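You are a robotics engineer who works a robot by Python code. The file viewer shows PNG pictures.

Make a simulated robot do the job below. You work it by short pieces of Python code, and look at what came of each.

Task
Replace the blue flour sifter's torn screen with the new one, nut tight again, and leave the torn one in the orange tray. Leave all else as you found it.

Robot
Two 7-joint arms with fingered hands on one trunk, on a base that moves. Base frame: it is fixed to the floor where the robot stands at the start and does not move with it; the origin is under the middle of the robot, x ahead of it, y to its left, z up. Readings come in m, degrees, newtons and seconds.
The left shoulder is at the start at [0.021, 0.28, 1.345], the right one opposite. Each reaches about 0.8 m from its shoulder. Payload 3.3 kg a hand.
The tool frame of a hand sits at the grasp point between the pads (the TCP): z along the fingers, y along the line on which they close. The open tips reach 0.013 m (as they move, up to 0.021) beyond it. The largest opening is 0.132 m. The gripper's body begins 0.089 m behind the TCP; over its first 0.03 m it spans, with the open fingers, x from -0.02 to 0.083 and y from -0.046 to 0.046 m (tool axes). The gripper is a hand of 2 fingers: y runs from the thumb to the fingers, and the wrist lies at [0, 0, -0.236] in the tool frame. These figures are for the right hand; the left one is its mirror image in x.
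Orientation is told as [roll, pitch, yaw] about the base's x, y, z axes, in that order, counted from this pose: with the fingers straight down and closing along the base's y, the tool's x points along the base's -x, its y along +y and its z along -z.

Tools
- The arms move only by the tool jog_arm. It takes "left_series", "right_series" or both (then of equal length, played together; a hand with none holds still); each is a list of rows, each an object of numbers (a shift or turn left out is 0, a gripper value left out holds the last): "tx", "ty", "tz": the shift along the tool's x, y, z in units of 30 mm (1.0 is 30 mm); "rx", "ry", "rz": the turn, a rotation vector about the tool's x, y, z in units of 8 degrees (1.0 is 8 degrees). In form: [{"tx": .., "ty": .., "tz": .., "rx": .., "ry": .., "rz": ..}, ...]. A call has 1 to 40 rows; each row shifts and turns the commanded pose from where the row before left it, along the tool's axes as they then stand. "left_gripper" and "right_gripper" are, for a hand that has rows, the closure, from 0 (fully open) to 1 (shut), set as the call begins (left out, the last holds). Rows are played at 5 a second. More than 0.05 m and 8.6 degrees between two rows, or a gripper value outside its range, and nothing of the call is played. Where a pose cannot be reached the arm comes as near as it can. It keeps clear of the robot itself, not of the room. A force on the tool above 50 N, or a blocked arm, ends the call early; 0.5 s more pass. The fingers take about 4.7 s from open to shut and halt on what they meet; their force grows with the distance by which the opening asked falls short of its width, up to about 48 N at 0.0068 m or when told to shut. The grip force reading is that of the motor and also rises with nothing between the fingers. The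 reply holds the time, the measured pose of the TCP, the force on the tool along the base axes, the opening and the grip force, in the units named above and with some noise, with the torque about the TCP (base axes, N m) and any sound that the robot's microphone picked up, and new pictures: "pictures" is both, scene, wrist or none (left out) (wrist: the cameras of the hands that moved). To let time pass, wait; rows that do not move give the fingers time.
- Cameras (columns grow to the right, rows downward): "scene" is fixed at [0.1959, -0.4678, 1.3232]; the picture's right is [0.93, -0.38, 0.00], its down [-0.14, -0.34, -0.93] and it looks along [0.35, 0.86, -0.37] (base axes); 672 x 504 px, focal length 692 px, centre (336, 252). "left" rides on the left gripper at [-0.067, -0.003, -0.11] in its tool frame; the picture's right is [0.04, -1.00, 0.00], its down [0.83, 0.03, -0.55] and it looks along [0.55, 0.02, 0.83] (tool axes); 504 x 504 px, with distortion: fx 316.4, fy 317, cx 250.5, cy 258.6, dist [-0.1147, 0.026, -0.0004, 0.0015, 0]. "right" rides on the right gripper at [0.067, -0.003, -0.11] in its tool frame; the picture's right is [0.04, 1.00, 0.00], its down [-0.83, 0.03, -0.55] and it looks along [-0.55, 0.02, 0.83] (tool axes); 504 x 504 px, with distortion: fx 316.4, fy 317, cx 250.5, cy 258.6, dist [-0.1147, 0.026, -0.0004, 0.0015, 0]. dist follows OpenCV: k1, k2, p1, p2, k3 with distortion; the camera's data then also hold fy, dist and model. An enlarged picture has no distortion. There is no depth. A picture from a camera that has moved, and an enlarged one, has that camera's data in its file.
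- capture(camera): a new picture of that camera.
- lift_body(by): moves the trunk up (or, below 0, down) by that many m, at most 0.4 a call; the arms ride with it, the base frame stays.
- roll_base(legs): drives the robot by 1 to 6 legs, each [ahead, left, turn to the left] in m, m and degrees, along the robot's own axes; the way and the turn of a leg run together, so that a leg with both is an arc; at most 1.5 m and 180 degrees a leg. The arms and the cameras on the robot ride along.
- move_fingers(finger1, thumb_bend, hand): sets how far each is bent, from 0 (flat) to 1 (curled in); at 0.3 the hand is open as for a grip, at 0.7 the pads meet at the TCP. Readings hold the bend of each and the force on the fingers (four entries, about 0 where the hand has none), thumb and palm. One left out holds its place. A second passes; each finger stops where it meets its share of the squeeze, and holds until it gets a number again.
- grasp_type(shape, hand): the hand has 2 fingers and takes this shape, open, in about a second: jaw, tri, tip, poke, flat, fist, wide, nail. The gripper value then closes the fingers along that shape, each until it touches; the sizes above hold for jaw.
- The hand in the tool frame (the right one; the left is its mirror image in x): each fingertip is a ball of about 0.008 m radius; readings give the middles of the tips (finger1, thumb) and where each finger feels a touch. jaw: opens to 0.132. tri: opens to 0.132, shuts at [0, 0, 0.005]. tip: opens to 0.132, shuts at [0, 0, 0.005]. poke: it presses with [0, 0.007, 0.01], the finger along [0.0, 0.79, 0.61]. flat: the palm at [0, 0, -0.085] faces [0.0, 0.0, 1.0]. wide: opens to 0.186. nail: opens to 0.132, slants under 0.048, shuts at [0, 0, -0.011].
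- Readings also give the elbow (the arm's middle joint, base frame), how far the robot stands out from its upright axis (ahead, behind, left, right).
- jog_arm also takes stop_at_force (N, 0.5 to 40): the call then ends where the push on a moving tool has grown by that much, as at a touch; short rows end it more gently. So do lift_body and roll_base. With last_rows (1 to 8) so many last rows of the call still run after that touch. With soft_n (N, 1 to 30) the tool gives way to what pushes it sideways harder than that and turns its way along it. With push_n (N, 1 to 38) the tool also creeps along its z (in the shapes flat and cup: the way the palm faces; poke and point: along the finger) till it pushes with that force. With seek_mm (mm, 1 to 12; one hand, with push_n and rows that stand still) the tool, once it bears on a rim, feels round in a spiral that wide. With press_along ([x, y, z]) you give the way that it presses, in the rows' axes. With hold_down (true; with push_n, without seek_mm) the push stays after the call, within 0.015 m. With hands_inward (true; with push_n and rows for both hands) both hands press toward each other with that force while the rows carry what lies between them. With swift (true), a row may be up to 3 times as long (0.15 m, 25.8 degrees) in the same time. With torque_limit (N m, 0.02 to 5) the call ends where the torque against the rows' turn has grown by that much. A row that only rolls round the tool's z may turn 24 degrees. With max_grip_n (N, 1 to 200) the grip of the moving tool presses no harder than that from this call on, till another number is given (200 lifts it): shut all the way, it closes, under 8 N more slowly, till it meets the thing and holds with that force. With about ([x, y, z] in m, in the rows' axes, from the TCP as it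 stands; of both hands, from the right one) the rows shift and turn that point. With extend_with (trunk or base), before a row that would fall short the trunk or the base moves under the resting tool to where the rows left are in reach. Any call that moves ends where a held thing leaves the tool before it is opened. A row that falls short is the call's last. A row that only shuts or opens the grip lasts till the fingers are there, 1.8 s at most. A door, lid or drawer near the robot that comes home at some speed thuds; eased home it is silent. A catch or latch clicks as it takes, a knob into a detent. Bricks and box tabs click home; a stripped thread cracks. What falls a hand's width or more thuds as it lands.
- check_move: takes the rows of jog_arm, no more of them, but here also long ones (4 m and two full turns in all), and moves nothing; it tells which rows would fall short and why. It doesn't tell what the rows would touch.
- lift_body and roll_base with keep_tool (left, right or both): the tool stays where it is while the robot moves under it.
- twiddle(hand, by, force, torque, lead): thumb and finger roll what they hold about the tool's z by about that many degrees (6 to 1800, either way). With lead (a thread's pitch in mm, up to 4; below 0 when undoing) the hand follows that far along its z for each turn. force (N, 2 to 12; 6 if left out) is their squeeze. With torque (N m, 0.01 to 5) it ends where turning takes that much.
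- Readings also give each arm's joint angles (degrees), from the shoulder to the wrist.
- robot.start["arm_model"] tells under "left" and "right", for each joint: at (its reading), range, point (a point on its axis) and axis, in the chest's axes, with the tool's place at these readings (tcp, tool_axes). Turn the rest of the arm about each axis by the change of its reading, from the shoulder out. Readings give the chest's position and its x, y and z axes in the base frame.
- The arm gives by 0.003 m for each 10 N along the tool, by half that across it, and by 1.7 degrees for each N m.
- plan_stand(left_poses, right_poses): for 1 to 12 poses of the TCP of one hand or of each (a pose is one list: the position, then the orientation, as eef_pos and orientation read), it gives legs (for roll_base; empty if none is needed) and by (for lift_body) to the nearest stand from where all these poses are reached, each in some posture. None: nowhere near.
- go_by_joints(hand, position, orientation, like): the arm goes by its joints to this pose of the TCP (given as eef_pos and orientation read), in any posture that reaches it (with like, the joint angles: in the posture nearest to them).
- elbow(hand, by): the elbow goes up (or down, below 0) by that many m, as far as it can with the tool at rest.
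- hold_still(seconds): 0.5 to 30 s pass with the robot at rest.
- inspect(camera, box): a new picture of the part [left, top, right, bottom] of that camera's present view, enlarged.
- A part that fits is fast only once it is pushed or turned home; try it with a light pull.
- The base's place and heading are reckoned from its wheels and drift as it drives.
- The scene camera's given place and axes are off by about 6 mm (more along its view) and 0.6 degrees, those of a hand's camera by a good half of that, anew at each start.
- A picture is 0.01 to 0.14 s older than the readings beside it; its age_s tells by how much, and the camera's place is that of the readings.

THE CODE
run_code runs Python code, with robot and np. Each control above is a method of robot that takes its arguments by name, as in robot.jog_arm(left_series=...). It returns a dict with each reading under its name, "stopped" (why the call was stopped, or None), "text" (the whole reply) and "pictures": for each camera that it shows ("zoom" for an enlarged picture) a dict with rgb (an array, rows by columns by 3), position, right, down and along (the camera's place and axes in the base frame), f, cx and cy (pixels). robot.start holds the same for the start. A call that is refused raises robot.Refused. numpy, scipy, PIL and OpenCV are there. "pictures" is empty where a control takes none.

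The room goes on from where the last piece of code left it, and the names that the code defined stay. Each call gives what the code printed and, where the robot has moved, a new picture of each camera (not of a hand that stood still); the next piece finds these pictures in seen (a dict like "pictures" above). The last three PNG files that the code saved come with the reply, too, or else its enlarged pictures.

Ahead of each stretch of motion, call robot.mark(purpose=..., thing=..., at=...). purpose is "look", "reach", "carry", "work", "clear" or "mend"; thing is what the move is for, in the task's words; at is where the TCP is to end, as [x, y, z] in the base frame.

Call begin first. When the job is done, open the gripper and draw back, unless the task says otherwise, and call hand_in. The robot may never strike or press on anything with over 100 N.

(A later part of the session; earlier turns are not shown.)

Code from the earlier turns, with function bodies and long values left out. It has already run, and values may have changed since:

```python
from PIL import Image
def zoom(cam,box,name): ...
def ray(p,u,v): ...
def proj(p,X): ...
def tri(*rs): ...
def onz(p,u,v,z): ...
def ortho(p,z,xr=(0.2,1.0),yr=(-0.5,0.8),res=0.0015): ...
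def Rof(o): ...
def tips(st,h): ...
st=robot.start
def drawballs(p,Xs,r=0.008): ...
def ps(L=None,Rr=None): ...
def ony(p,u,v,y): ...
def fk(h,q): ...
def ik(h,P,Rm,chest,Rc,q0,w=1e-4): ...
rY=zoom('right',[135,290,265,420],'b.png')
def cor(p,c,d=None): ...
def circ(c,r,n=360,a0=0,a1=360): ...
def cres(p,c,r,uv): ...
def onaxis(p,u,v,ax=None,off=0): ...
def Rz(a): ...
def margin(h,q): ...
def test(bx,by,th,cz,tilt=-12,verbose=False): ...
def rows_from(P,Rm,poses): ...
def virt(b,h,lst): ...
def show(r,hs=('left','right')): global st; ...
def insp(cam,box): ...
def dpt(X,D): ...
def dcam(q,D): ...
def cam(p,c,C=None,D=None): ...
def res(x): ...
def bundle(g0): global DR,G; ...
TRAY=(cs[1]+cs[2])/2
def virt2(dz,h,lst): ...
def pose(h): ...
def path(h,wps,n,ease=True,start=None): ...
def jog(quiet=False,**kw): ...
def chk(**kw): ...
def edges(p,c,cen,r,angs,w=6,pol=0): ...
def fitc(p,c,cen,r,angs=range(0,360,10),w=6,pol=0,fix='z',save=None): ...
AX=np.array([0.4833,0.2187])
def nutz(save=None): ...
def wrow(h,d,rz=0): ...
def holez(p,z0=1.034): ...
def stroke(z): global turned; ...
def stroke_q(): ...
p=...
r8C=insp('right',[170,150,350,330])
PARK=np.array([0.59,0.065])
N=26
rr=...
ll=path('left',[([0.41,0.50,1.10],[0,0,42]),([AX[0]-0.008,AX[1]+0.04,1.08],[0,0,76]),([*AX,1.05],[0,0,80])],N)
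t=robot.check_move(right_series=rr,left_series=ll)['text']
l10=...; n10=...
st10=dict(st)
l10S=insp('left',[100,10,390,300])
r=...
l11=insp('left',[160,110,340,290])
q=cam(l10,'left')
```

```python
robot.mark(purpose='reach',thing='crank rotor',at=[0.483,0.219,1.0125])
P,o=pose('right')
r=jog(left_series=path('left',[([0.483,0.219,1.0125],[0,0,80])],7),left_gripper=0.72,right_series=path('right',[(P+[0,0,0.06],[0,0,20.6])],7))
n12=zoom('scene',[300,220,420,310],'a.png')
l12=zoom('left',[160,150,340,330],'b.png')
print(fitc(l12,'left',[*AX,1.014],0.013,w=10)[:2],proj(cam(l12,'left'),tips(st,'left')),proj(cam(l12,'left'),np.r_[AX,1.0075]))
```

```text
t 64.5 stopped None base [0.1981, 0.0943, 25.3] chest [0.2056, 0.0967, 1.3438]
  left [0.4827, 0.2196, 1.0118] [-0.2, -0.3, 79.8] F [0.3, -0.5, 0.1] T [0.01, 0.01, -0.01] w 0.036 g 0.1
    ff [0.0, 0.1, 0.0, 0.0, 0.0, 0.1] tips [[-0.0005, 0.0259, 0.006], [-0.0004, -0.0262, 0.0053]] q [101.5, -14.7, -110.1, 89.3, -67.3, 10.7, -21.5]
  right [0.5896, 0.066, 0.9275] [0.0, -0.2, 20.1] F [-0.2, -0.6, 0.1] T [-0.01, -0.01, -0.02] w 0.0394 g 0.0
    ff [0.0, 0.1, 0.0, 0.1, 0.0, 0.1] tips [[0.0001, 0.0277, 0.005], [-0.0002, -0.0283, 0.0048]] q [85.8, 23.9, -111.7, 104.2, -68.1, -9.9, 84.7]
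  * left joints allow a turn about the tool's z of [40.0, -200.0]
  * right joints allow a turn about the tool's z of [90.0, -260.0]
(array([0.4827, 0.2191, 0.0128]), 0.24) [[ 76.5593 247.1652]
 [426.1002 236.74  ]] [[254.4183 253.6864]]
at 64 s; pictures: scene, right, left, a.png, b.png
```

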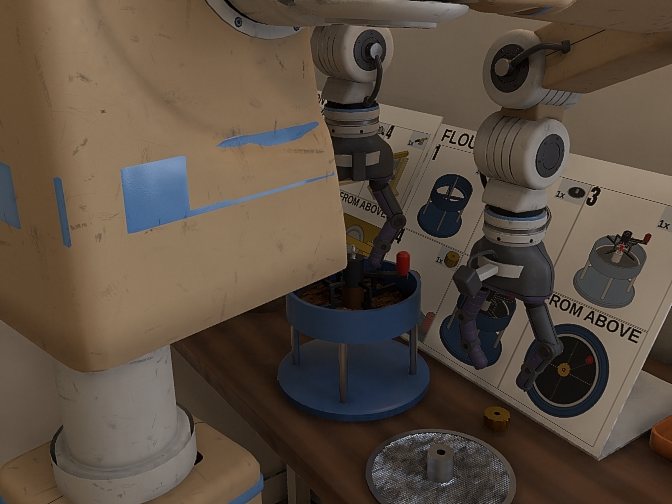

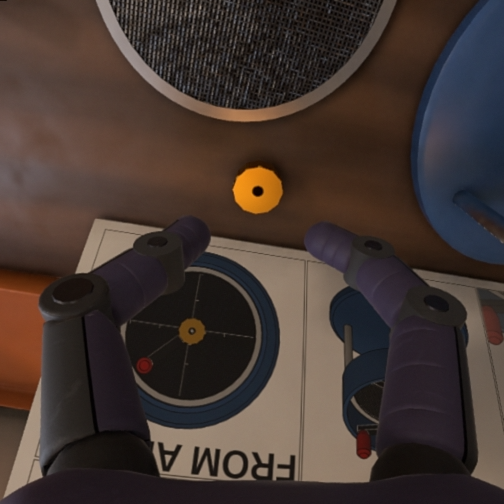

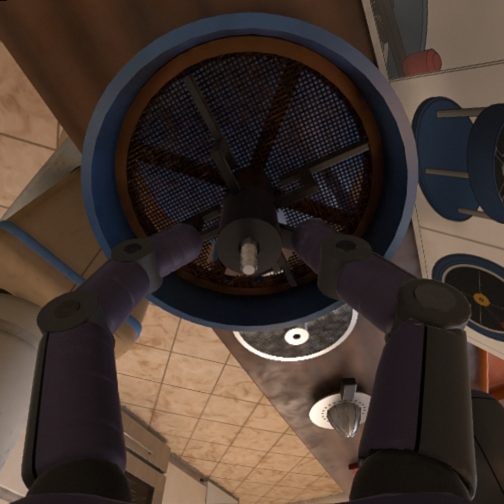

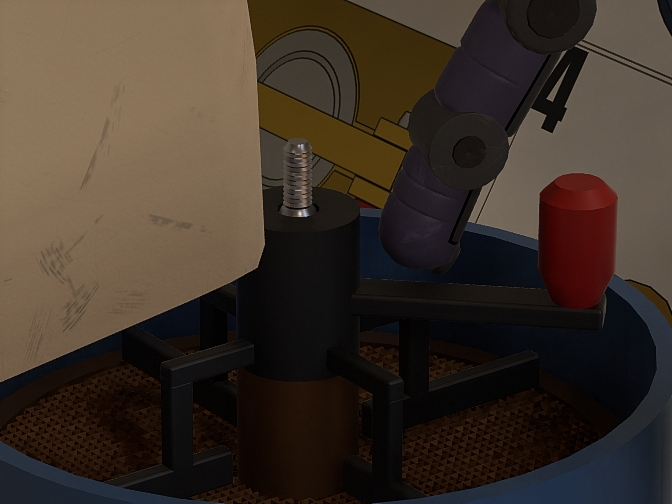

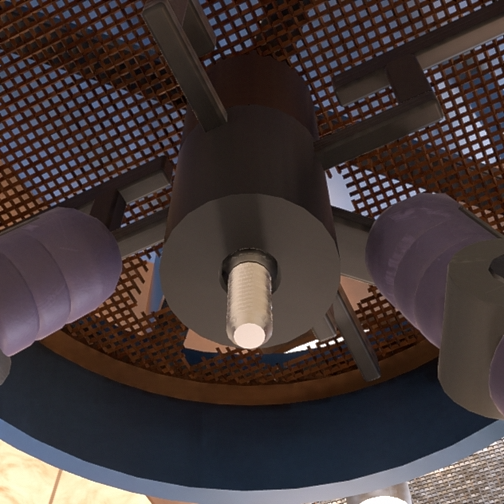

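```python
r=jog(left_series=[{'ty':-0.025},{},{},{},{},{}],left_gripper=1.0,max_grip_n=18)
l13=insp('left',[160,150,340,330]);l13S=insp('left',[70,0,430,360]);ROT0=pose('left')
if st['left_gripper_force']>12 and 0.018<st['left_gripper_width']<0.028:
    robot.mark(purpose='carry',thing='crank rotor',at=[0.42,0.50,1.10])
    r=jog(left_series=[wrow('left',[0,0,0.005])]*17,stop_at_force=5)
n14=zoom('scene',[290,170,450,290],'a.png')
l14=insp('left',[160,150,340,330]);l14S=insp('left',[70,0,430,360])
Image.fromarray(np.hstack([l13['rgb'],l14['rgb']])).save('b.png')
```

```text
t 66.6 stopped None base [0.1981, 0.0943, 25.3] chest [0.2057, 0.0968, 1.3438]
  left [0.4836, 0.2181, 1.0122] [0.1, 0.2, 79.7] F [0.3, 0.2, 0.1] T [0.01, -0.01, 0.0] w 0.0177 g 17.3
    ff [17.1, 0.1, 0.0, 0.0, 17.4, 0.0] tips [[-0.0009, 0.0172, 0.0051], [0.0, -0.018, 0.0052]] q [101.4, -14.5, -110.1, 88.6, -67.1, 11.2, -22.2]
  * left_mean force [0.02, -0.15, -0.17]
  * left_touch [[-0.0003, 0.0122, 0.0054], [0.0003, -0.0122, 0.0045]]
  * right_mean force [0.0, 0.2, -0.21]
  * left joints allow a turn about the tool's z of [40.0, -200.0]
at 67 s; pictures: scene, left, a.png, b.png
```

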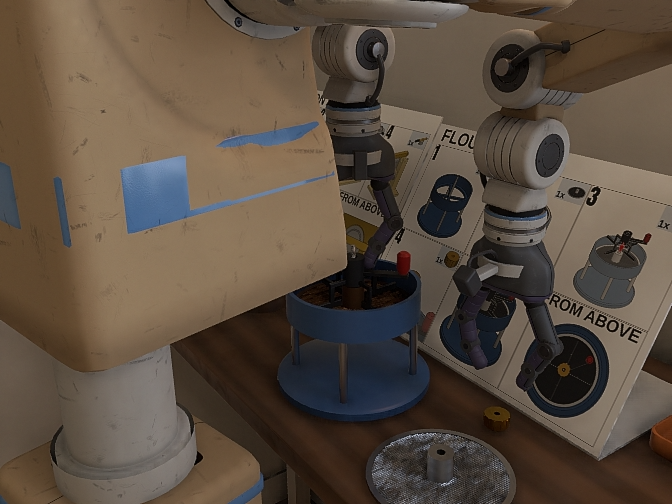

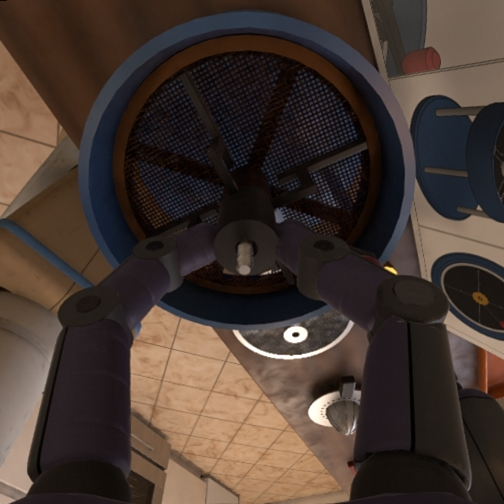

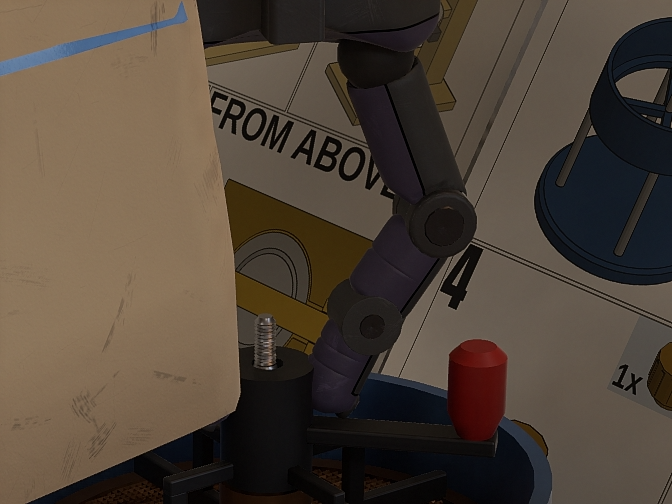

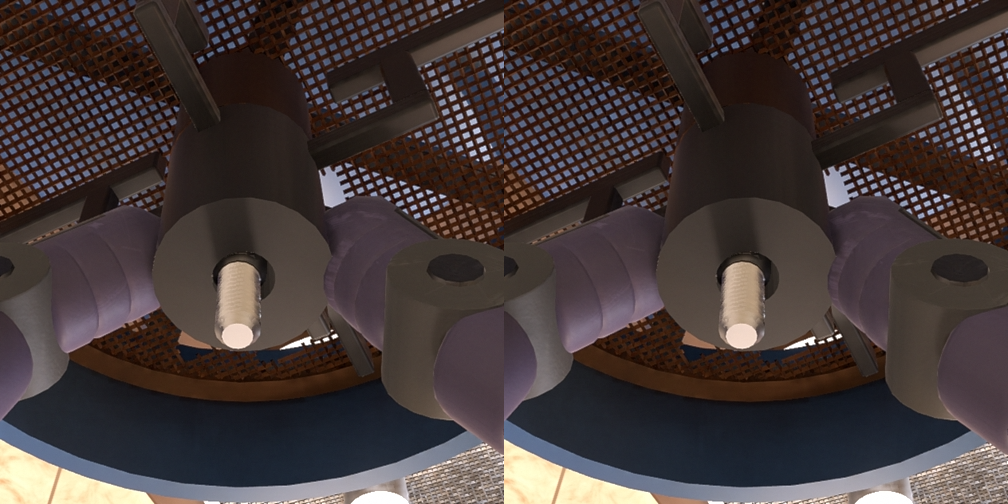

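```python
robot.mark(purpose='carry',thing='crank rotor',at=[0.42,0.50,1.10])
r=jog(left_series=[wrow('left',[0,0,0.005])]*17,stop_at_force=5)
n14=zoom('scene',[290,170,450,290],'a.png')
l14=insp('left',[160,150,340,330]);l14S=insp('left',[70,0,430,360]);ROT1=pose('left')
Image.fromarray(np.hstack([l13['rgb'],l14['rgb']])).save('b.png')
```

```text
t 70.4 stopped None base [0.1981, 0.0943, 25.3] chest [0.2046, 0.0971, 1.3432]
  left [0.483, 0.2198, 1.0968] [0.1, 0.2, 79.7] F [0.1, -0.3, -1.1] T [-0.01, 0.01, 0.03] w 0.0177 g 17.8
    ff [17.1, 0.1, 0.0, 0.1, 17.5, 0.1] tips [[-0.0009, 0.0172, 0.0051], [0.0, -0.018, 0.0052]] q [114.5, -12.4, -104.0, 92.2, -69.3, 22.8, -19.9]
  * left_touch [[-0.001, 0.0119, 0.0051], [-0.001, -0.0123, 0.0053]]
  * left joints allow a turn about the tool's z of [60.0, -190.0]
at 70 s; pictures: scene, left, a.png, b.png
```

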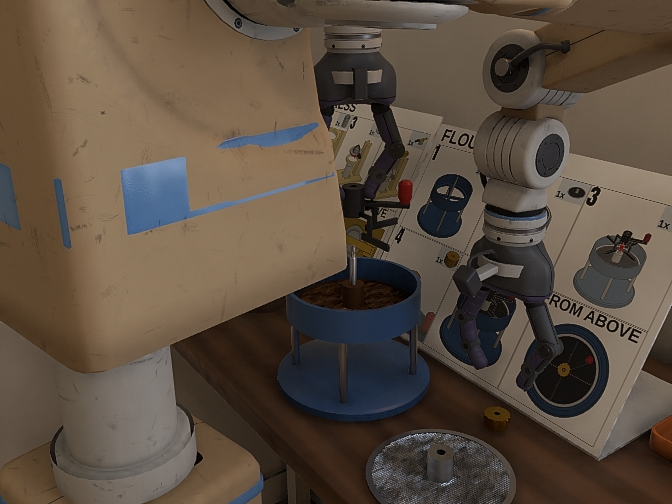

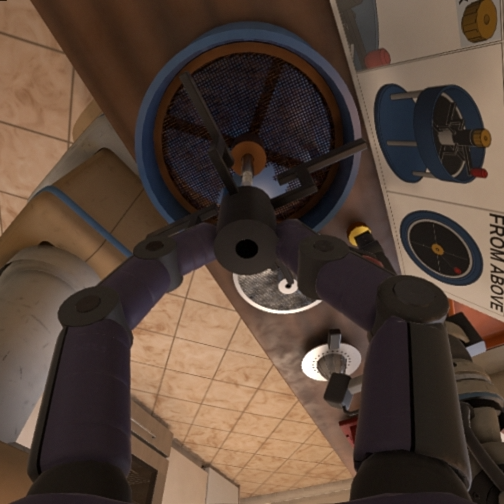

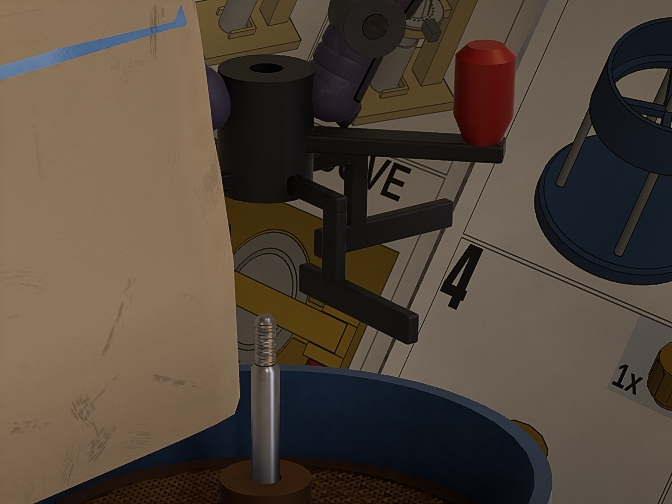

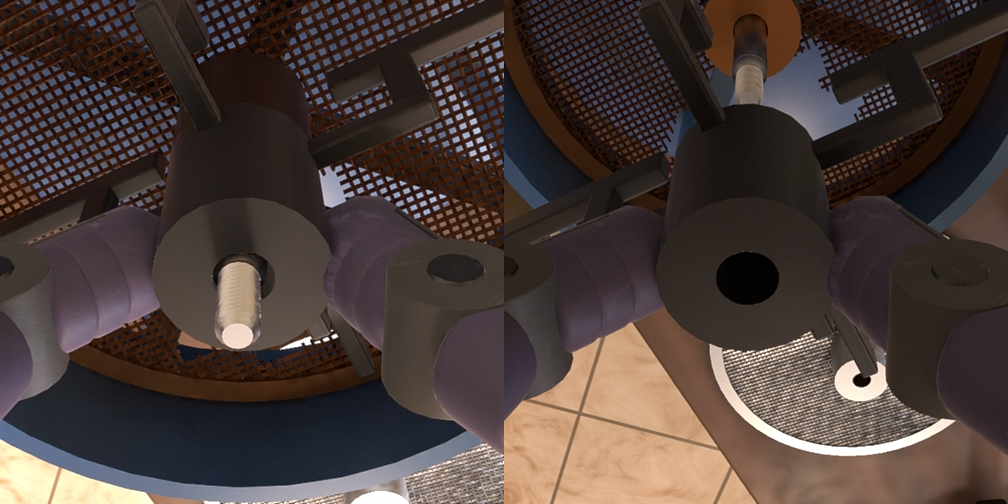

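```python
N=18
WAIT=[0.435,0.45,1.11]
ll=path('left',[([0.465,0.32,1.108],[0,0,88]),(WAIT,[0,0,98])],14)+[{}]*4
rr=path('right',[([0.575,0.085,1.02],[0,0,20]),([0.515,0.175,1.065],[0,0,20]),([*AX,1.05],[0,0,20])],N)
t=robot.check_move(right_series=rr,left_series=ll)['text'];print(t)
if t.startswith('every'):
    robot.mark(purpose='reach',thing='torn screen',at=[*AX,0.976])
    r=jog(right_series=rr,left_series=ll)
    r15=zoom('right',[170,90,350,270],'a.png')
    n15=zoom('scene',[300,200,420,290],'b.png')
    print(fitc(r15,'right',[*AX,0.980],0.013,w=8)[:2])
```

```text
every row is in reach
left fingertips at the last pose, as now bent (base frame): [[0.417, 0.446, 1.106], [0.451, 0.451, 1.106]]
right fingertips at the last pose, as now bent (base frame): [[0.473, 0.245, 1.045], [0.492, 0.192, 1.045]]
t 75.2 stopped None base [0.1981, 0.0943, 25.3] chest [0.2032, 0.0987, 1.3432]
  left [0.434, 0.4488, 1.1102] [0.0, -0.2, 98.1] F [0.6, -0.2, -1.7] T [-0.01, 0.0, -0.02] w 0.0178 g 18.0
    ff [17.1, 0.1, 0.0, 0.1, 17.4, 0.0] tips [[-0.0009, 0.0172, 0.0051], [0.0, -0.018, 0.0052]] q [120.3, 27.0, -115.5, 112.3, -69.9, 20.2, -24.6]
  right [0.4825, 0.2188, 1.0497] [-0.1, -0.2, 20.1] F [-0.8, -0.3, 0.4] T [-0.02, 0.0, -0.01] w 0.0394 g 0.1
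    ff [0.0, 0.1, 0.0, 0.0, 0.0, 0.0] tips [[0.0001, 0.0277, 0.005], [-0.0002, -0.0283, 0.0048]] q [106.9, -9.0, -106.2, 96.7, -69.5, 13.9, 111.4]
  * left_touch [[-0.0005, 0.0114, 0.0047], [0.0001, -0.0118, 0.0047]]
  * left joints allow a turn about the tool's z of [150.0, -200.0]
  * right joints allow a turn about the tool's z of [60.0, -130.0]
(array([0.4833, 0.2183, 0.0131]), 0.26)
at 75 s; pictures: scene, right, left, a.png, b.png
```

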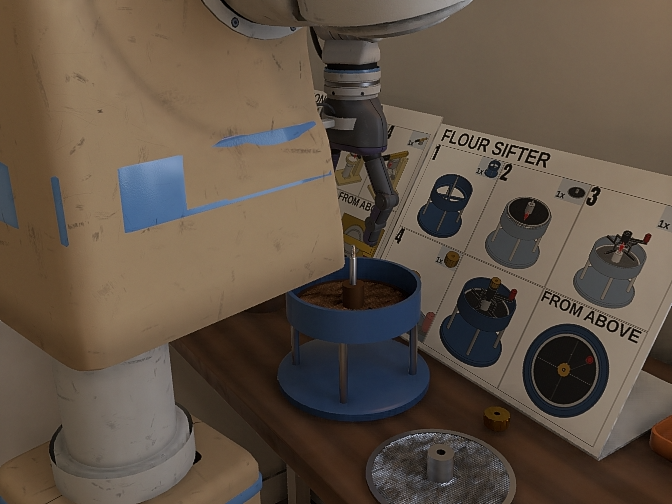

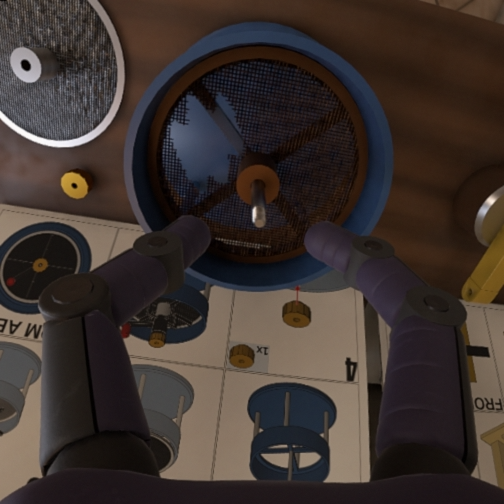

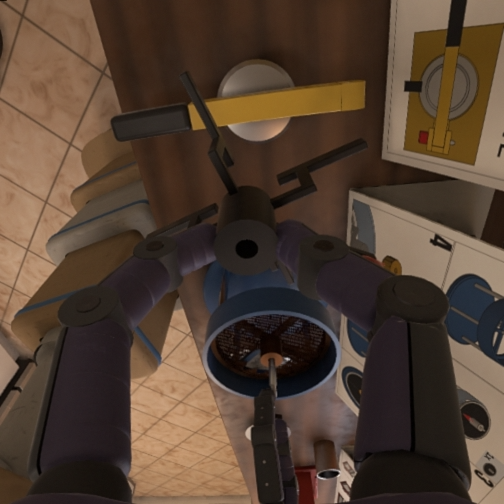

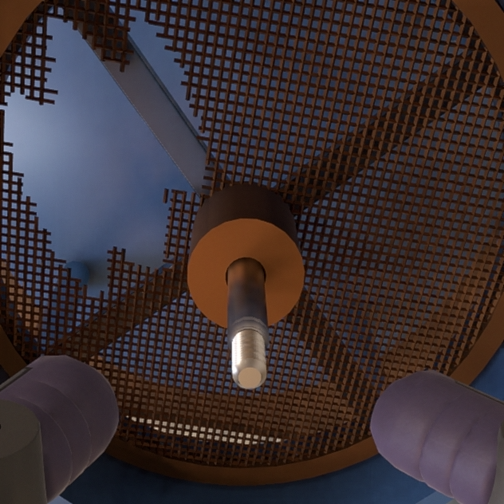

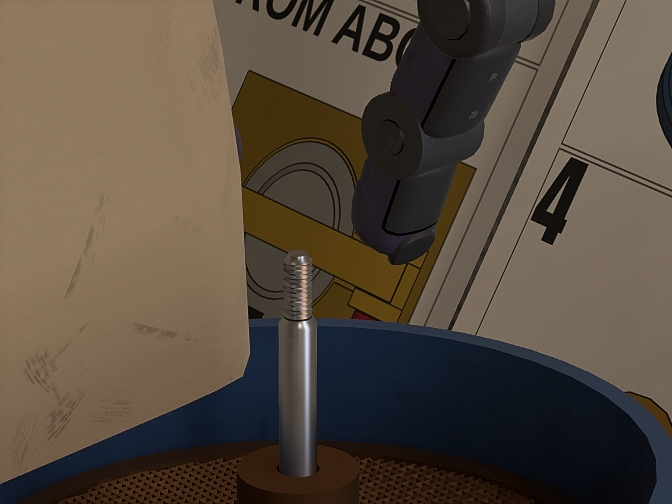

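```python
r=jog(right_series=path('right',[([0.4833,0.2187,0.976],[0,0,20])],9),right_gripper=0.73)
r16=insp('right',[170,150,350,330])
r=jog(right_series=[{}],right_gripper=1.0,max_grip_n=16)
r17=insp('right',[170,150,350,330]);r17S=insp('right',[60,0,460,400]);SCR0=pose('right')
if st['right_gripper_force']>10 and 0.015<st['right_gripper_width']<0.028 and np.linalg.norm(st['right_mean force'])<3:
    robot.mark(purpose='carry',thing='torn screen',at=[*TRAY,0.88])
    r=jog(right_series=[wrow('right',[0,0,0.005])]*18,stop_at_force=5)
r18=insp('right',[170,150,350,330]);r18S=insp('right',[60,0,460,400]);SCR1=pose('right')
n18=zoom('scene',[290,170,450,290],'a.png')
Image.fromarray(np.hstack([r16['rgb'],r17['rgb'],r18['rgb']])).save('b.png')
```

```text
t 77.3 stopped None base [0.1981, 0.0943, 25.3] chest [0.2043, 0.0993, 1.3449]
  right [0.4815, 0.2183, 0.9763] [0.0, 0.4, 20.1] F [-0.6, 0.2, 0.6] T [0.01, -0.02, 0.01] w 0.0347 g 0.0
    ff [0.0, 0.0, 0.0, 0.0, 0.0, 0.0] tips [[0.0005, 0.0259, 0.0055], [0.0004, -0.0259, 0.0053]] q [97.3, -11.4, -114.5, 91.5, -63.7, 6.5, 108.3]
  * left_touch [[0.0001, 0.012, 0.0047], [0.0005, -0.0122, 0.0046]]
  * right joints allow a turn about the tool's z of [70.0, -80.0]
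t 78.5 stopped None base [0.1981, 0.0943, 25.3] chest [0.2043, 0.0994, 1.3449]
  right [0.4815, 0.2184, 0.9762] [0.1, 0.4, 20.1] F [0.0, -0.2, 0.8] T [0.04, 0.04, 0.04] w 0.0217 g 15.8
    ff [13.2, 0.0, 0.0, 0.0, 13.3, 0.1] tips [[0.0001, 0.0189, 0.0043], [-0.0002, -0.0167, 0.0046]] q [97.3, -11.4, -114.5, 91.5, -63.7, 6.4, 108.3]
  * left_mean force [0.16, -0.05, -0.37]
  * left_touch [[0.0001, 0.0122, 0.005], [0.0, -0.0117, 0.0047]]
  * right_mean force [0.09, -0.11, 0.14]
  * right_touch [[-0.0011, 0.0146, 0.0037], [0.0006, -0.0111, 0.0039]]
  * right joints allow a turn about the tool's z of [70.0, -80.0]
t 82.5 stopped None base [0.1981, 0.0943, 25.3] chest [0.2042, 0.0993, 1.3452]
  right [0.4828, 0.2198, 1.0672] [0.1, 0.4, 20.1] F [-0.3, -0.1, -0.3] T [0.01, -0.01, -0.01] w 0.0216 g 15.9
    ff [13.5, 0.0, 0.1, 0.1, 13.4, 0.1] tips [[0.0001, 0.0189, 0.0043], [-0.0002, -0.0167, 0.0046]] q [109.0, -8.3, -105.1, 96.9, -69.7, 16.4, 111.1]
  * left_touch [[0.0, 0.0123, 0.0053], [0.0001, -0.0118, 0.005]]
  * right_touch [[-0.0003, 0.0136, 0.0039], [0.0014, -0.0111, 0.004]]
  * right joints allow a turn about the tool's z of [60.0, -140.0]
at 83 s; pictures: scene, right, a.png, b.png
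```

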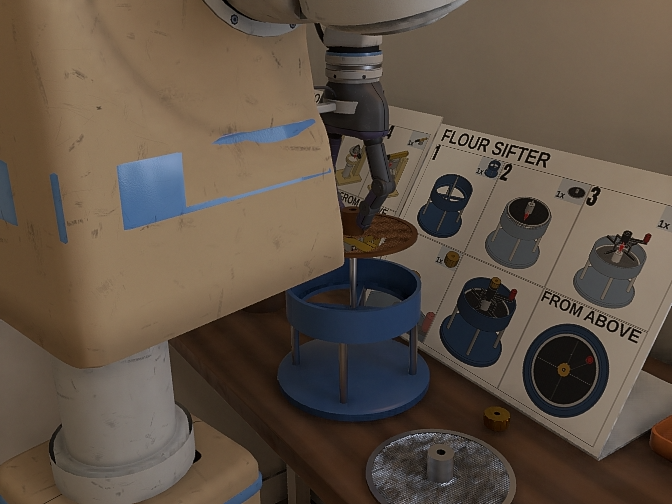

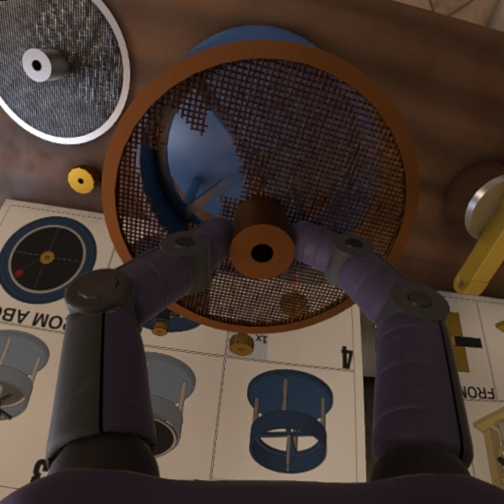

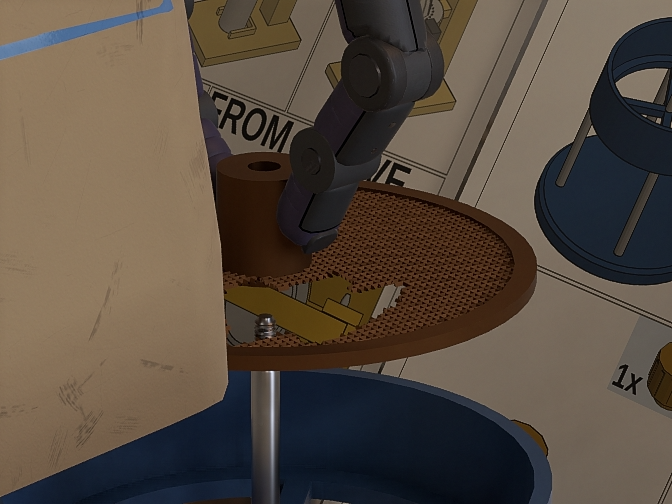

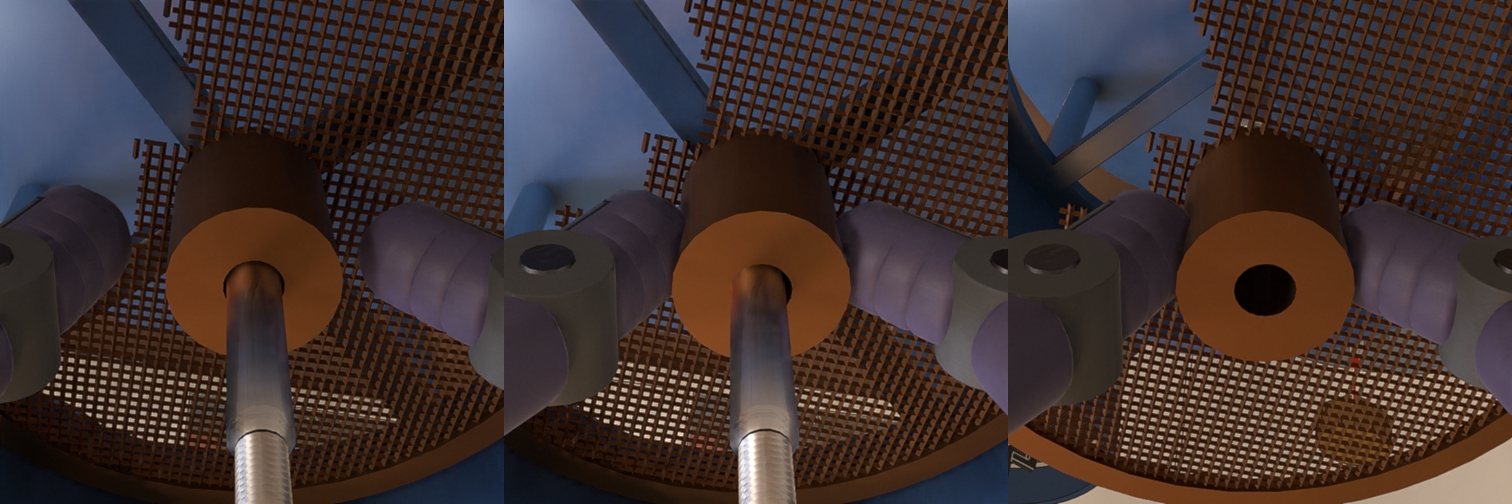

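```python
rr=path('right',[([0.545,0.02,1.065],[0,0,18]),([0.67,-0.125,1.01],[0,0,14]),([*TRAY,0.945],[0,0,13])],24)
t=robot.check_move(right_series=rr+[{'tz':2.3}])['text'];print(t)
if t.startswith('every'):
    r=jog(right_series=rr)
    r19=zoom('right',[50,0,470,420],'a.png')
    s19=zoom('scene',[572,380,672,470],'b.png')
```

```text
every row is in reach
right fingertips at the last pose, as now bent (base frame): [[0.811, -0.084, 0.871], [0.819, -0.119, 0.871]]
t 87.9 stopped None base [0.1981, 0.0943, 25.3] chest [0.2056, 0.0989, 1.342]
  right [0.8175, -0.1044, 0.9441] [-0.2, -0.2, 13.3] F [0.7, -0.3, -0.8] T [0.04, 0.0, -0.01] w 0.0216 g 16.0
    ff [13.4, 0.0, 0.0, 0.0, 13.2, 0.0] tips [[0.0001, 0.0189, 0.0043], [0.0001, -0.0155, 0.0046]] q [90.8, 35.1, -126.4, 51.6, -60.4, 21.6, 34.4]
  * left_touch [[-0.0003, 0.0116, 0.0047], [-0.0002, -0.0113, 0.0048]]
  * right_touch [[-0.0011, 0.0138, 0.0042], [0.0009, -0.0107, 0.0041]]
  * right joints allow a turn about the tool's z of [170.0, -220.0]
at 88 s; pictures: scene, right, a.png, b.png
```

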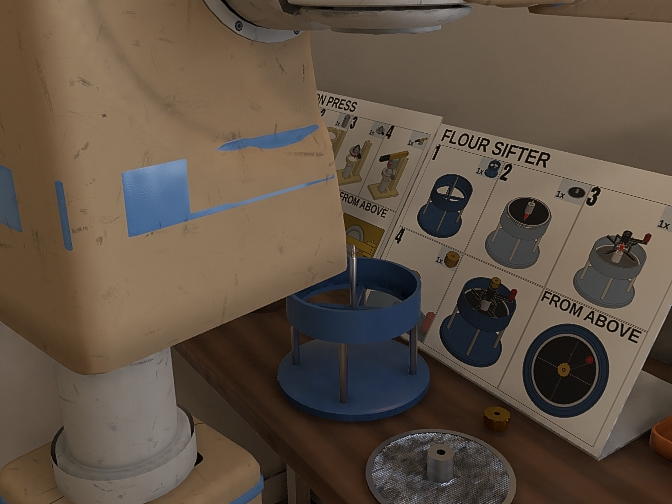

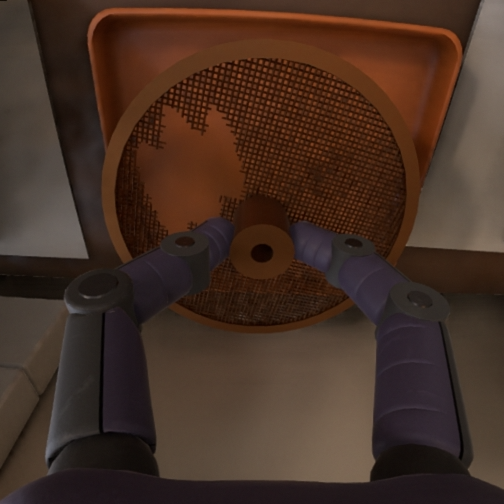

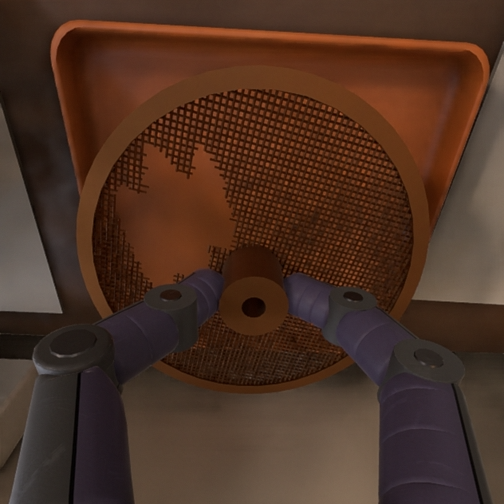

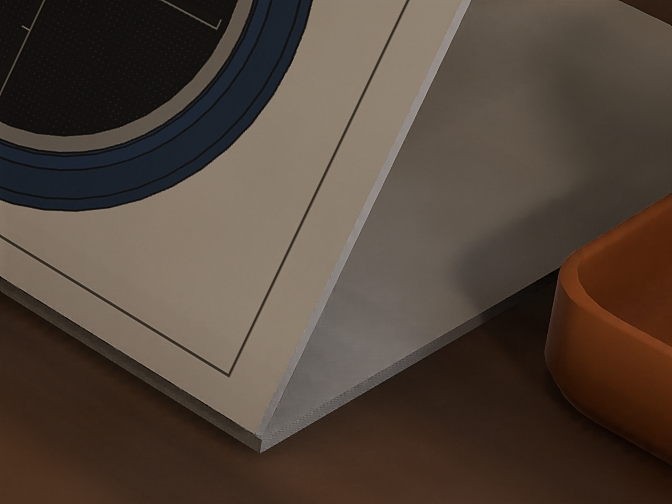

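```python
q=cam(r19,'right');qy=cam(rY,'right');U=Rz(-13.2)[:2,:2]
for z in [0.872,0.876,0.88,0.884]:
    a=[U@onz(q,*u,z)[:2] for u in [(100,21),(450,39.5),(52,65),(76,185),(488,80),(435,225)]]
    b=[U@onz(qy,*u,z)[:2] for u in [(100,187),(370,147),(200,376),(430,351),(80,235),(140,345)]]
    print(z,'near',round(a[0][0],4),round(a[1][0],4),'| old',round(b[0][0],4),round(b[1][0],4),'far',round(b[2][0],4),round(b[3][0],4),'right',round(a[2][1],4),round(a[3][1],4),round(b[4][1],4),'left',round(a[4][1],4),round(a[5][1],4))
P,o=pose('right');h=onz(q,254,307,P[2]+0.004);print('hub',U@h[:2],h,U@P[:2])
```

```text
0.872 near 0.682 0.6825 | old 0.6909 0.6879 far 0.8609 0.8617 right -0.379 -0.3803 -0.3829 left -0.1869 -0.187
0.876 near 0.6824 0.6829 | old 0.6869 0.6839 far 0.8553 0.856 right -0.3772 -0.3784 -0.3801 left -0.1893 -0.1893
0.88 near 0.6829 0.6834 | old 0.6828 0.6799 far 0.8496 0.8503 right -0.3753 -0.3765 -0.3773 left -0.1916 -0.1917
0.884 near 0.6833 0.6838 | old 0.6787 0.6758 far 0.8439 0.8446 right -0.3735 -0.3746 -0.3745 left -0.194 -0.194
hub [ 0.7707 -0.2879] [ 0.8161 -0.1044  0.9481] [ 0.7721 -0.2883]
at 88 s; pictures: none, as the robot has not moved
```

```python
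P,o=pose('right');d=U.T@[-0.0037,0.004]
rows=[wrow('right',[d[0]/5,d[1]/5,-0.0048])]*5+[wrow('right',[0,0,-0.005])]*7+[wrow('right',[0,0,-0.0015])]*10
r=jog(right_series=rows,stop_at_force=2.5)
r20=zoom('right',[0,0,504,504],'a.png')
if r['stopped'] and st['right_eef_pos'][2]<0.886:
    robot.mark(purpose='clear',thing='torn screen',at=[*st['right_eef_pos'][:2],0.95])
    r=jog(right_series=[{}],right_gripper=0.70)
```

```text
t 92.0 stopped stopped in row 18 (right hand): the force on the tool changed by as much as was asked; the commanded pose now lies on the row's line, as far along as the tool got base [0.1981, 0.0943, 25.3] chest [0.2053, 0.0991, 1.342]
  right [0.8134, -0.1022, 0.8799] [0.1, -0.1, 13.1] F [-0.4, 0.6, 0.9] T [-0.02, 0.01, 0.0] w 0.0206 g 15.4
    ff [14.0, 0.0, 0.0, 0.0, 13.6, 0.0] tips [[0.0001, 0.0189, 0.0043], [0.0001, -0.0159, 0.005]] q [80.1, 30.0, -126.8, 40.4, -53.2, 23.8, 34.0]
  * left_touch [[-0.0011, 0.0121, 0.0046], [-0.0007, -0.0114, 0.0049]]
  * right_touch [[-0.0006, 0.0143, 0.0043], [0.0011, -0.0119, 0.0049]]
  * right joints allow a turn about the tool's z of [160.0, -220.0]
  * stopped in row 18 (right hand) the force on the tool changed by as much as was asked; the commanded pose now lies on the row's line, as far along as the tool got
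t 93.6 stopped None base [0.1981, 0.0943, 25.3] chest [0.2054, 0.0989, 1.342]
  right [0.8117, -0.0998, 0.8798] [0.2, -0.1, 13.0] F [-0.7, 0.7, -0.2] T [-0.02, -0.02, -0.01] w 0.0397 g 0.0
    ff [0.0, 0.1, 0.1, 0.1, 0.0, 0.0] tips [[-0.0003, 0.0282, 0.0054], [-0.0006, -0.0279, 0.0046]] q [80.4, 30.5, -126.1, 41.9, -53.4, 22.6, 34.4]
  * left_mean force [-0.03, 0.14, -0.32]
  * left_touch [[-0.0005, 0.0122, 0.0052], [0.0008, -0.0118, 0.0043]]
  * right_mean force [-0.04, 0.02, 0.35]
  * right joints allow a turn about the tool's z of [160.0, -220.0]
at 94 s; pictures: scene, right, a.png
```

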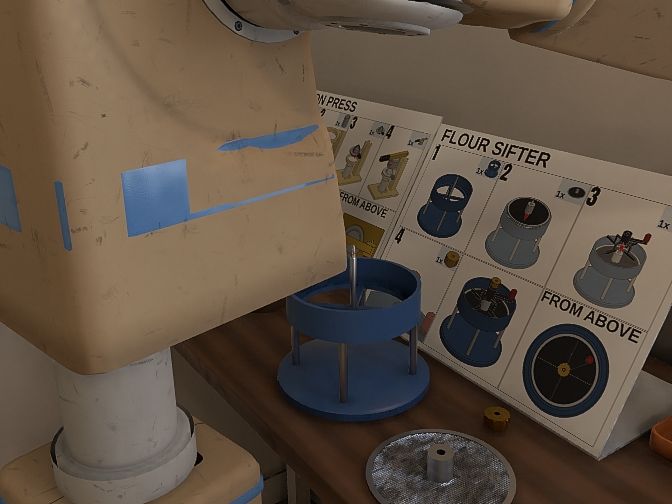

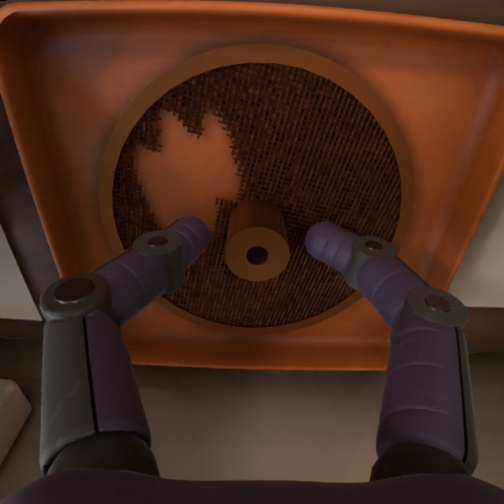

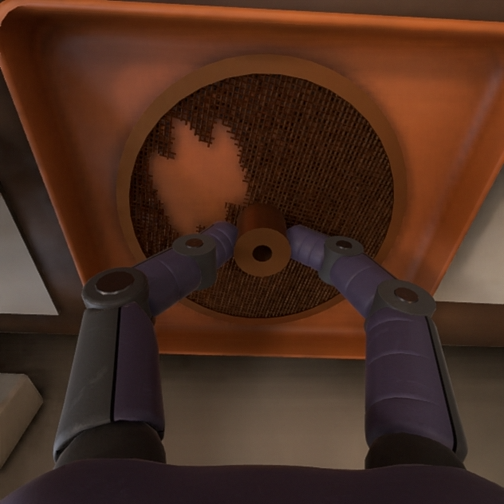

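```python
NS=np.array([0.4905,0.0155])
qs=cam(seen['scene'],'scene')
for z in [1.03,1.06,1.09,1.12]:
    print(z,[Rz(-25.5)@(onz(qs,*u,z)-[0.198,0.094,0]) for u in [(90,373),(346,271)]])
rr=path('right',[([0.805,-0.103,0.93],[0,0,13]),([0.67,-0.122,0.975],[0,0,14]),([0.515,-0.01,0.955],[0,0,19]),([*NS,0.912],[0,0,20])],22)
t=robot.check_move(right_series=rr+[{'tz':1.2},{'tz':-6.5}])['text'];print(t)
if t.startswith('every'):
    robot.mark(purpose='reach',thing='new screen',at=[*NS,0.876])
    r=jog(right_series=rr)
    r21=zoom('right',[170,120,350,300],'a.png');r21S=insp('right',[60,0,460,400])
    s21=zoom('scene',[380,400,500,490],'b.png')
    print(fitc(r21,'right',[*NS,0.880],0.0131,w=12)[:2],fitc(r21,'right',[*NS,0.880],0.0131,w=12,fix='r')[:2],fitc(r21S,'right',[*NS,0.854],0.0744,w=6,save='c.png')[:2])
```

```text
1.03 [array([-0.0375, -0.0427,  1.03  ]), array([ 0.2473, -0.057 ,  1.03  ])]
1.06 [array([-0.0601, -0.0914,  1.06  ]), array([ 0.1948, -0.1041,  1.06  ])]
1.09 [array([-0.0826, -0.1401,  1.09  ]), array([ 0.1423, -0.1513,  1.09  ])]
1.12 [array([-0.1051, -0.1888,  1.12  ]), array([ 0.0898, -0.1985,  1.12  ])]
right hand would fall short: row 24 (row 24: joint 3, 4 at its end (1 is at the shoulder); short by 0.025 m and 1.0 degrees; the last pose is in reach with the trunk moved by 0.05 m; with extend_with the robot looks for a place from which the rows are in reach)
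right fingertips at the last pose, as now bent (base frame): [[0.48, 0.042, 1.066], [0.499, -0.01, 1.066]]
at 94 s; pictures: scene
```

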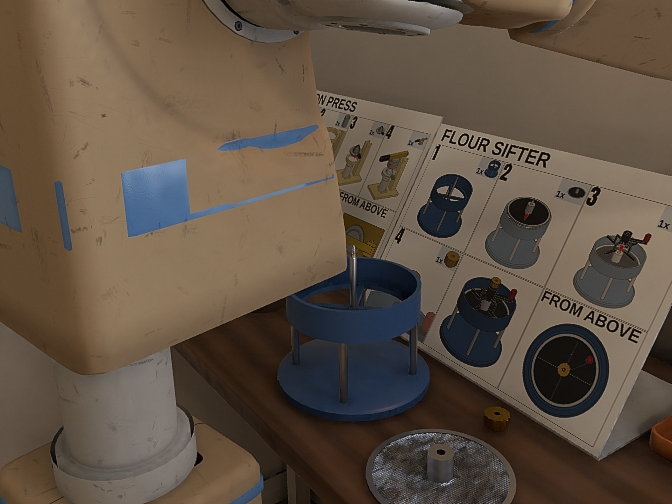

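```python
UP=[([NS[0]+0.003,NS[1],0.915],[0,0,20]),([0.53,0.045,1.01],[0,0,20]),([0.515,0.115,1.068],[0,0,20]),([*AX,1.067],[0,0,20])]
up=path('right',UP,12,start=(np.r_[NS,0.876],[0,0,20]))
t=robot.check_move(right_series=rr+[{'tz':1.2}]+up)['text'];print(t)
if t.startswith('every'):
    robot.mark(purpose='reach',thing='new screen',at=[*NS,0.876])
    r=jog(right_series=rr)
    r21=zoom('right',[170,120,350,300],'a.png');r21S=insp('right',[60,0,460,400])
    s21=zoom('scene',[380,400,500,490],'b.png')
    print(fitc(r21,'right',[*NS,0.880],0.0131,w=12)[:2],fitc(r21,'right',[*NS,0.880],0.0131,w=12,fix='r')[:2],fitc(r21S,'right',[*NS,0.854],0.0744,w=6,save='c.png')[:2])
```

```text
every row is in reach
right fingertips at the last pose, as now bent (base frame): [[0.473, 0.245, 1.062], [0.492, 0.193, 1.062]]
t 99.3 stopped None base [0.1981, 0.0943, 25.3] chest [0.2037, 0.0976, 1.3408]
  right [0.4892, 0.016, 0.9128] [-0.1, 0.0, 19.8] F [0.6, 0.6, 0.4] T [-0.01, 0.05, -0.02] w 0.0397 g 0.0
    ff [0.1, 0.0, 0.1, 0.1, 0.0, 0.0] tips [[-0.0003, 0.0282, 0.0054], [-0.0006, -0.0279, 0.0046]] q [81.8, 23.2, -117.2, 127.9, -69.9, -24.7, 108.1]
  * left_touch [[0.0002, 0.0117, 0.0051], [-0.0004, -0.0123, 0.0055]]
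  * right joints allow a turn about the tool's z of [60.0, -280.0]
(array([0.4903, 0.0179, 0.013 ]), 0.22) (array([0.4906, 0.018 , 0.8794]), 0.22) (array([0.4903, 0.0177, 0.0741]), 0.12)
at 99 s; pictures: scene, right, a.png, b.png, c.png
```

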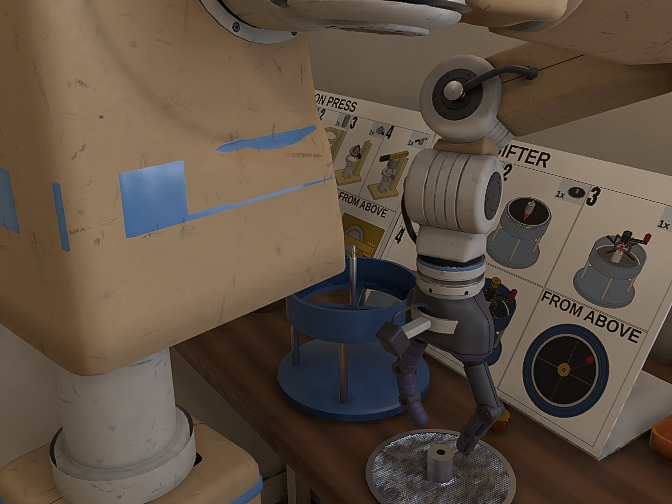

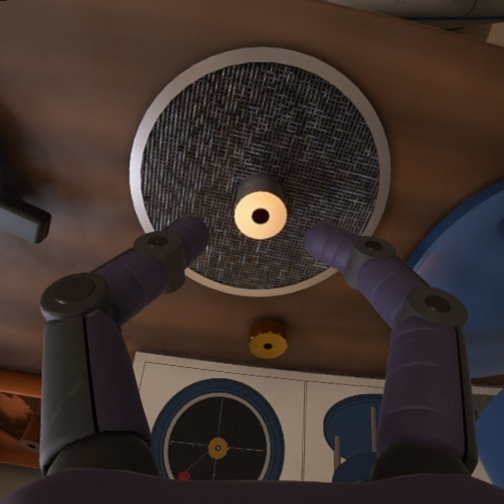

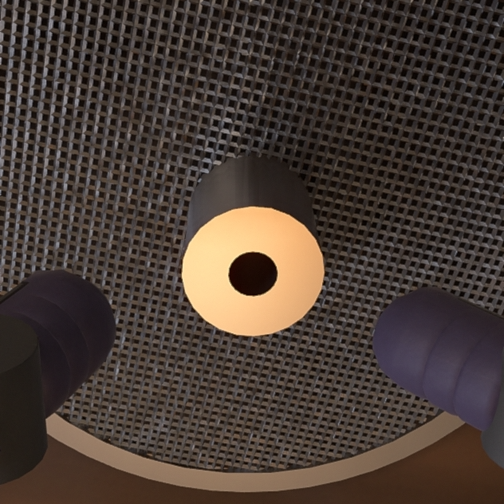

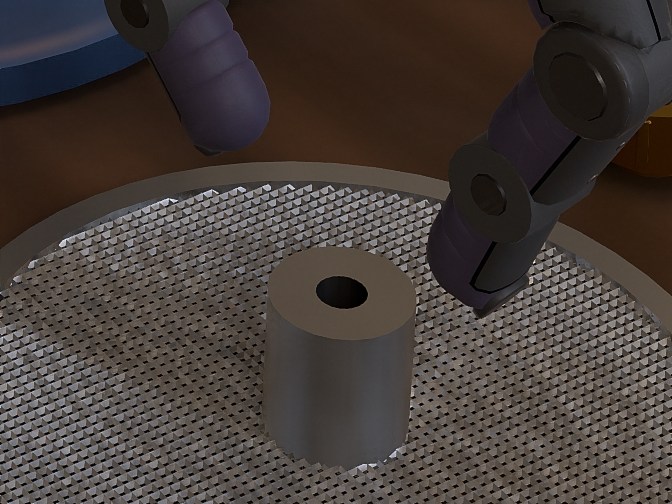

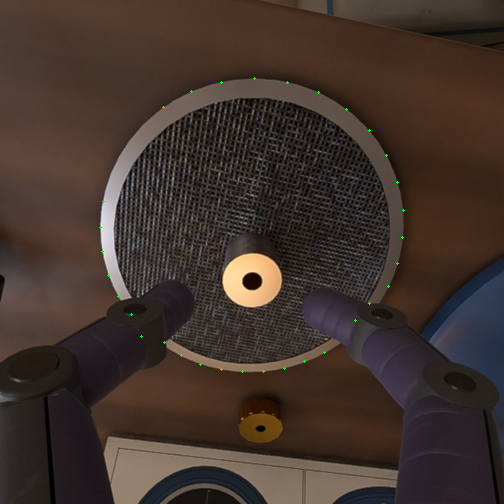

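```python
NS=np.array([0.4905,0.018])
r=jog(right_series=path('right',[([*NS,0.8758],[0,0,20])],6),right_gripper=0.73)
r22=insp('right',[170,150,350,330])
a=fitc(r22,'right',[*NS,0.8795],0.0131,w=14)
off=a[0][:2]-pose('right')[0][:2];print('off',off,a[1])
if np.linalg.norm(off)<0.0025:
    r=jog(right_series=[wrow('right',[*off,0])]+[{}]*5,right_gripper=1.0,max_grip_n=16)
    r23=insp('right',[170,150,350,330]);r23S=insp('right',[60,0,460,400]);NEW0=pose('right')
    if st['right_gripper_force']>10 and 0.015<st['right_gripper_width']<0.028:
        robot.mark(purpose='carry',thing='new screen',at=[*AX,0.976])
        UP[0]=([NS[0]+0.003,NS[1],0.915],[0,0,20]);UP[-1]=([*AX,1.063],[0,0,20])
        r=jog(right_series=path('right',UP,24))
        r24=insp('right',[170,150,350,330]);r24S=insp('right',[60,0,460,400])
        n24=zoom('scene',[290,170,450,290],'a.png')
        Image.fromarray(np.hstack([r22['rgb'],r23['rgb'],r24['rgb']])).save('b.png')
        l24=zoom('left',[190,320,350,480],'c.png')
```

```text
t 100.8 stopped None base [0.1981, 0.0943, 25.3] chest [0.2037, 0.0976, 1.3408]
  right [0.4909, 0.0183, 0.8749] [-0.1, 0.1, 20.1] F [-1.4, -0.4, -0.3] T [0.0, -0.01, -0.05] w 0.0361 g 0.0
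    ff [0.0, 0.0, 0.0, 0.0, 0.0, 0.0] tips [[-0.0002, 0.025, 0.0048], [0.0, -0.0263, 0.0051]] q [76.0, 23.1, -118.8, 120.3, -65.9, -28.3, 99.9]
  * left_touch [[-0.0003, 0.012, 0.0047], [-0.0001, -0.0113, 0.0052]]
  * right joints allow a turn about the tool's z of [70.0, -280.0]
off [-0.0003  0.0005] 0.24
t 103.0 stopped None base [0.1981, 0.0943, 25.3] chest [0.2037, 0.0976, 1.3408]
  right [0.4906, 0.0182, 0.8746] [-0.1, 0.1, 20.1] F [0.2, -0.5, 0.0] T [0.02, 0.0, -0.01] w 0.0218 g 15.9
    ff [13.0, 0.0, 0.0, 0.0, 13.0, 0.0] tips [[-0.0008, 0.0184, 0.0036], [0.0001, -0.0168, 0.0036]] q [75.9, 23.1, -118.8, 120.3, -65.9, -28.4, 99.9]
  * left_mean force [-0.56, -0.13, -0.57]
  * left_touch [[-0.0003, 0.0117, 0.0059], [-0.0001, -0.0123, 0.0057]]
  * right_mean force [-0.12, 0.01, -0.02]
  * right_touch [[-0.0003, 0.0122, 0.0038], [0.0014, -0.0116, 0.0048]]
  * right joints allow a turn about the tool's z of [70.0, -280.0]
t 109.0 stopped None base [0.1981, 0.0943, 25.3] chest [0.2034, 0.0993, 1.3413]
  right [0.4833, 0.2181, 1.0644] [0.2, -0.2, 20.1] F [-0.7, -0.6, -0.4] T [-0.01, 0.0, 0.02] w 0.0218 g 16.0
    ff [12.9, 0.0, 0.0, 0.0, 12.9, 0.1] tips [[-0.0008, 0.0184, 0.0036], [0.0001, -0.0168, 0.0036]] q [109.8, -8.5, -105.9, 97.9, -68.7, 16.1, 112.2]
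  * left_touch [[0.0007, 0.0128, 0.0044], [-0.0002, -0.0121, 0.0045]]
  * right_touch [[-0.0013, 0.0132, 0.0034], [0.0008, -0.0123, 0.004]]
  * right joints allow a turn about the tool's z of [60.0, -140.0]
at 109 s; pictures: scene, right, a.png, b.png, c.png
```

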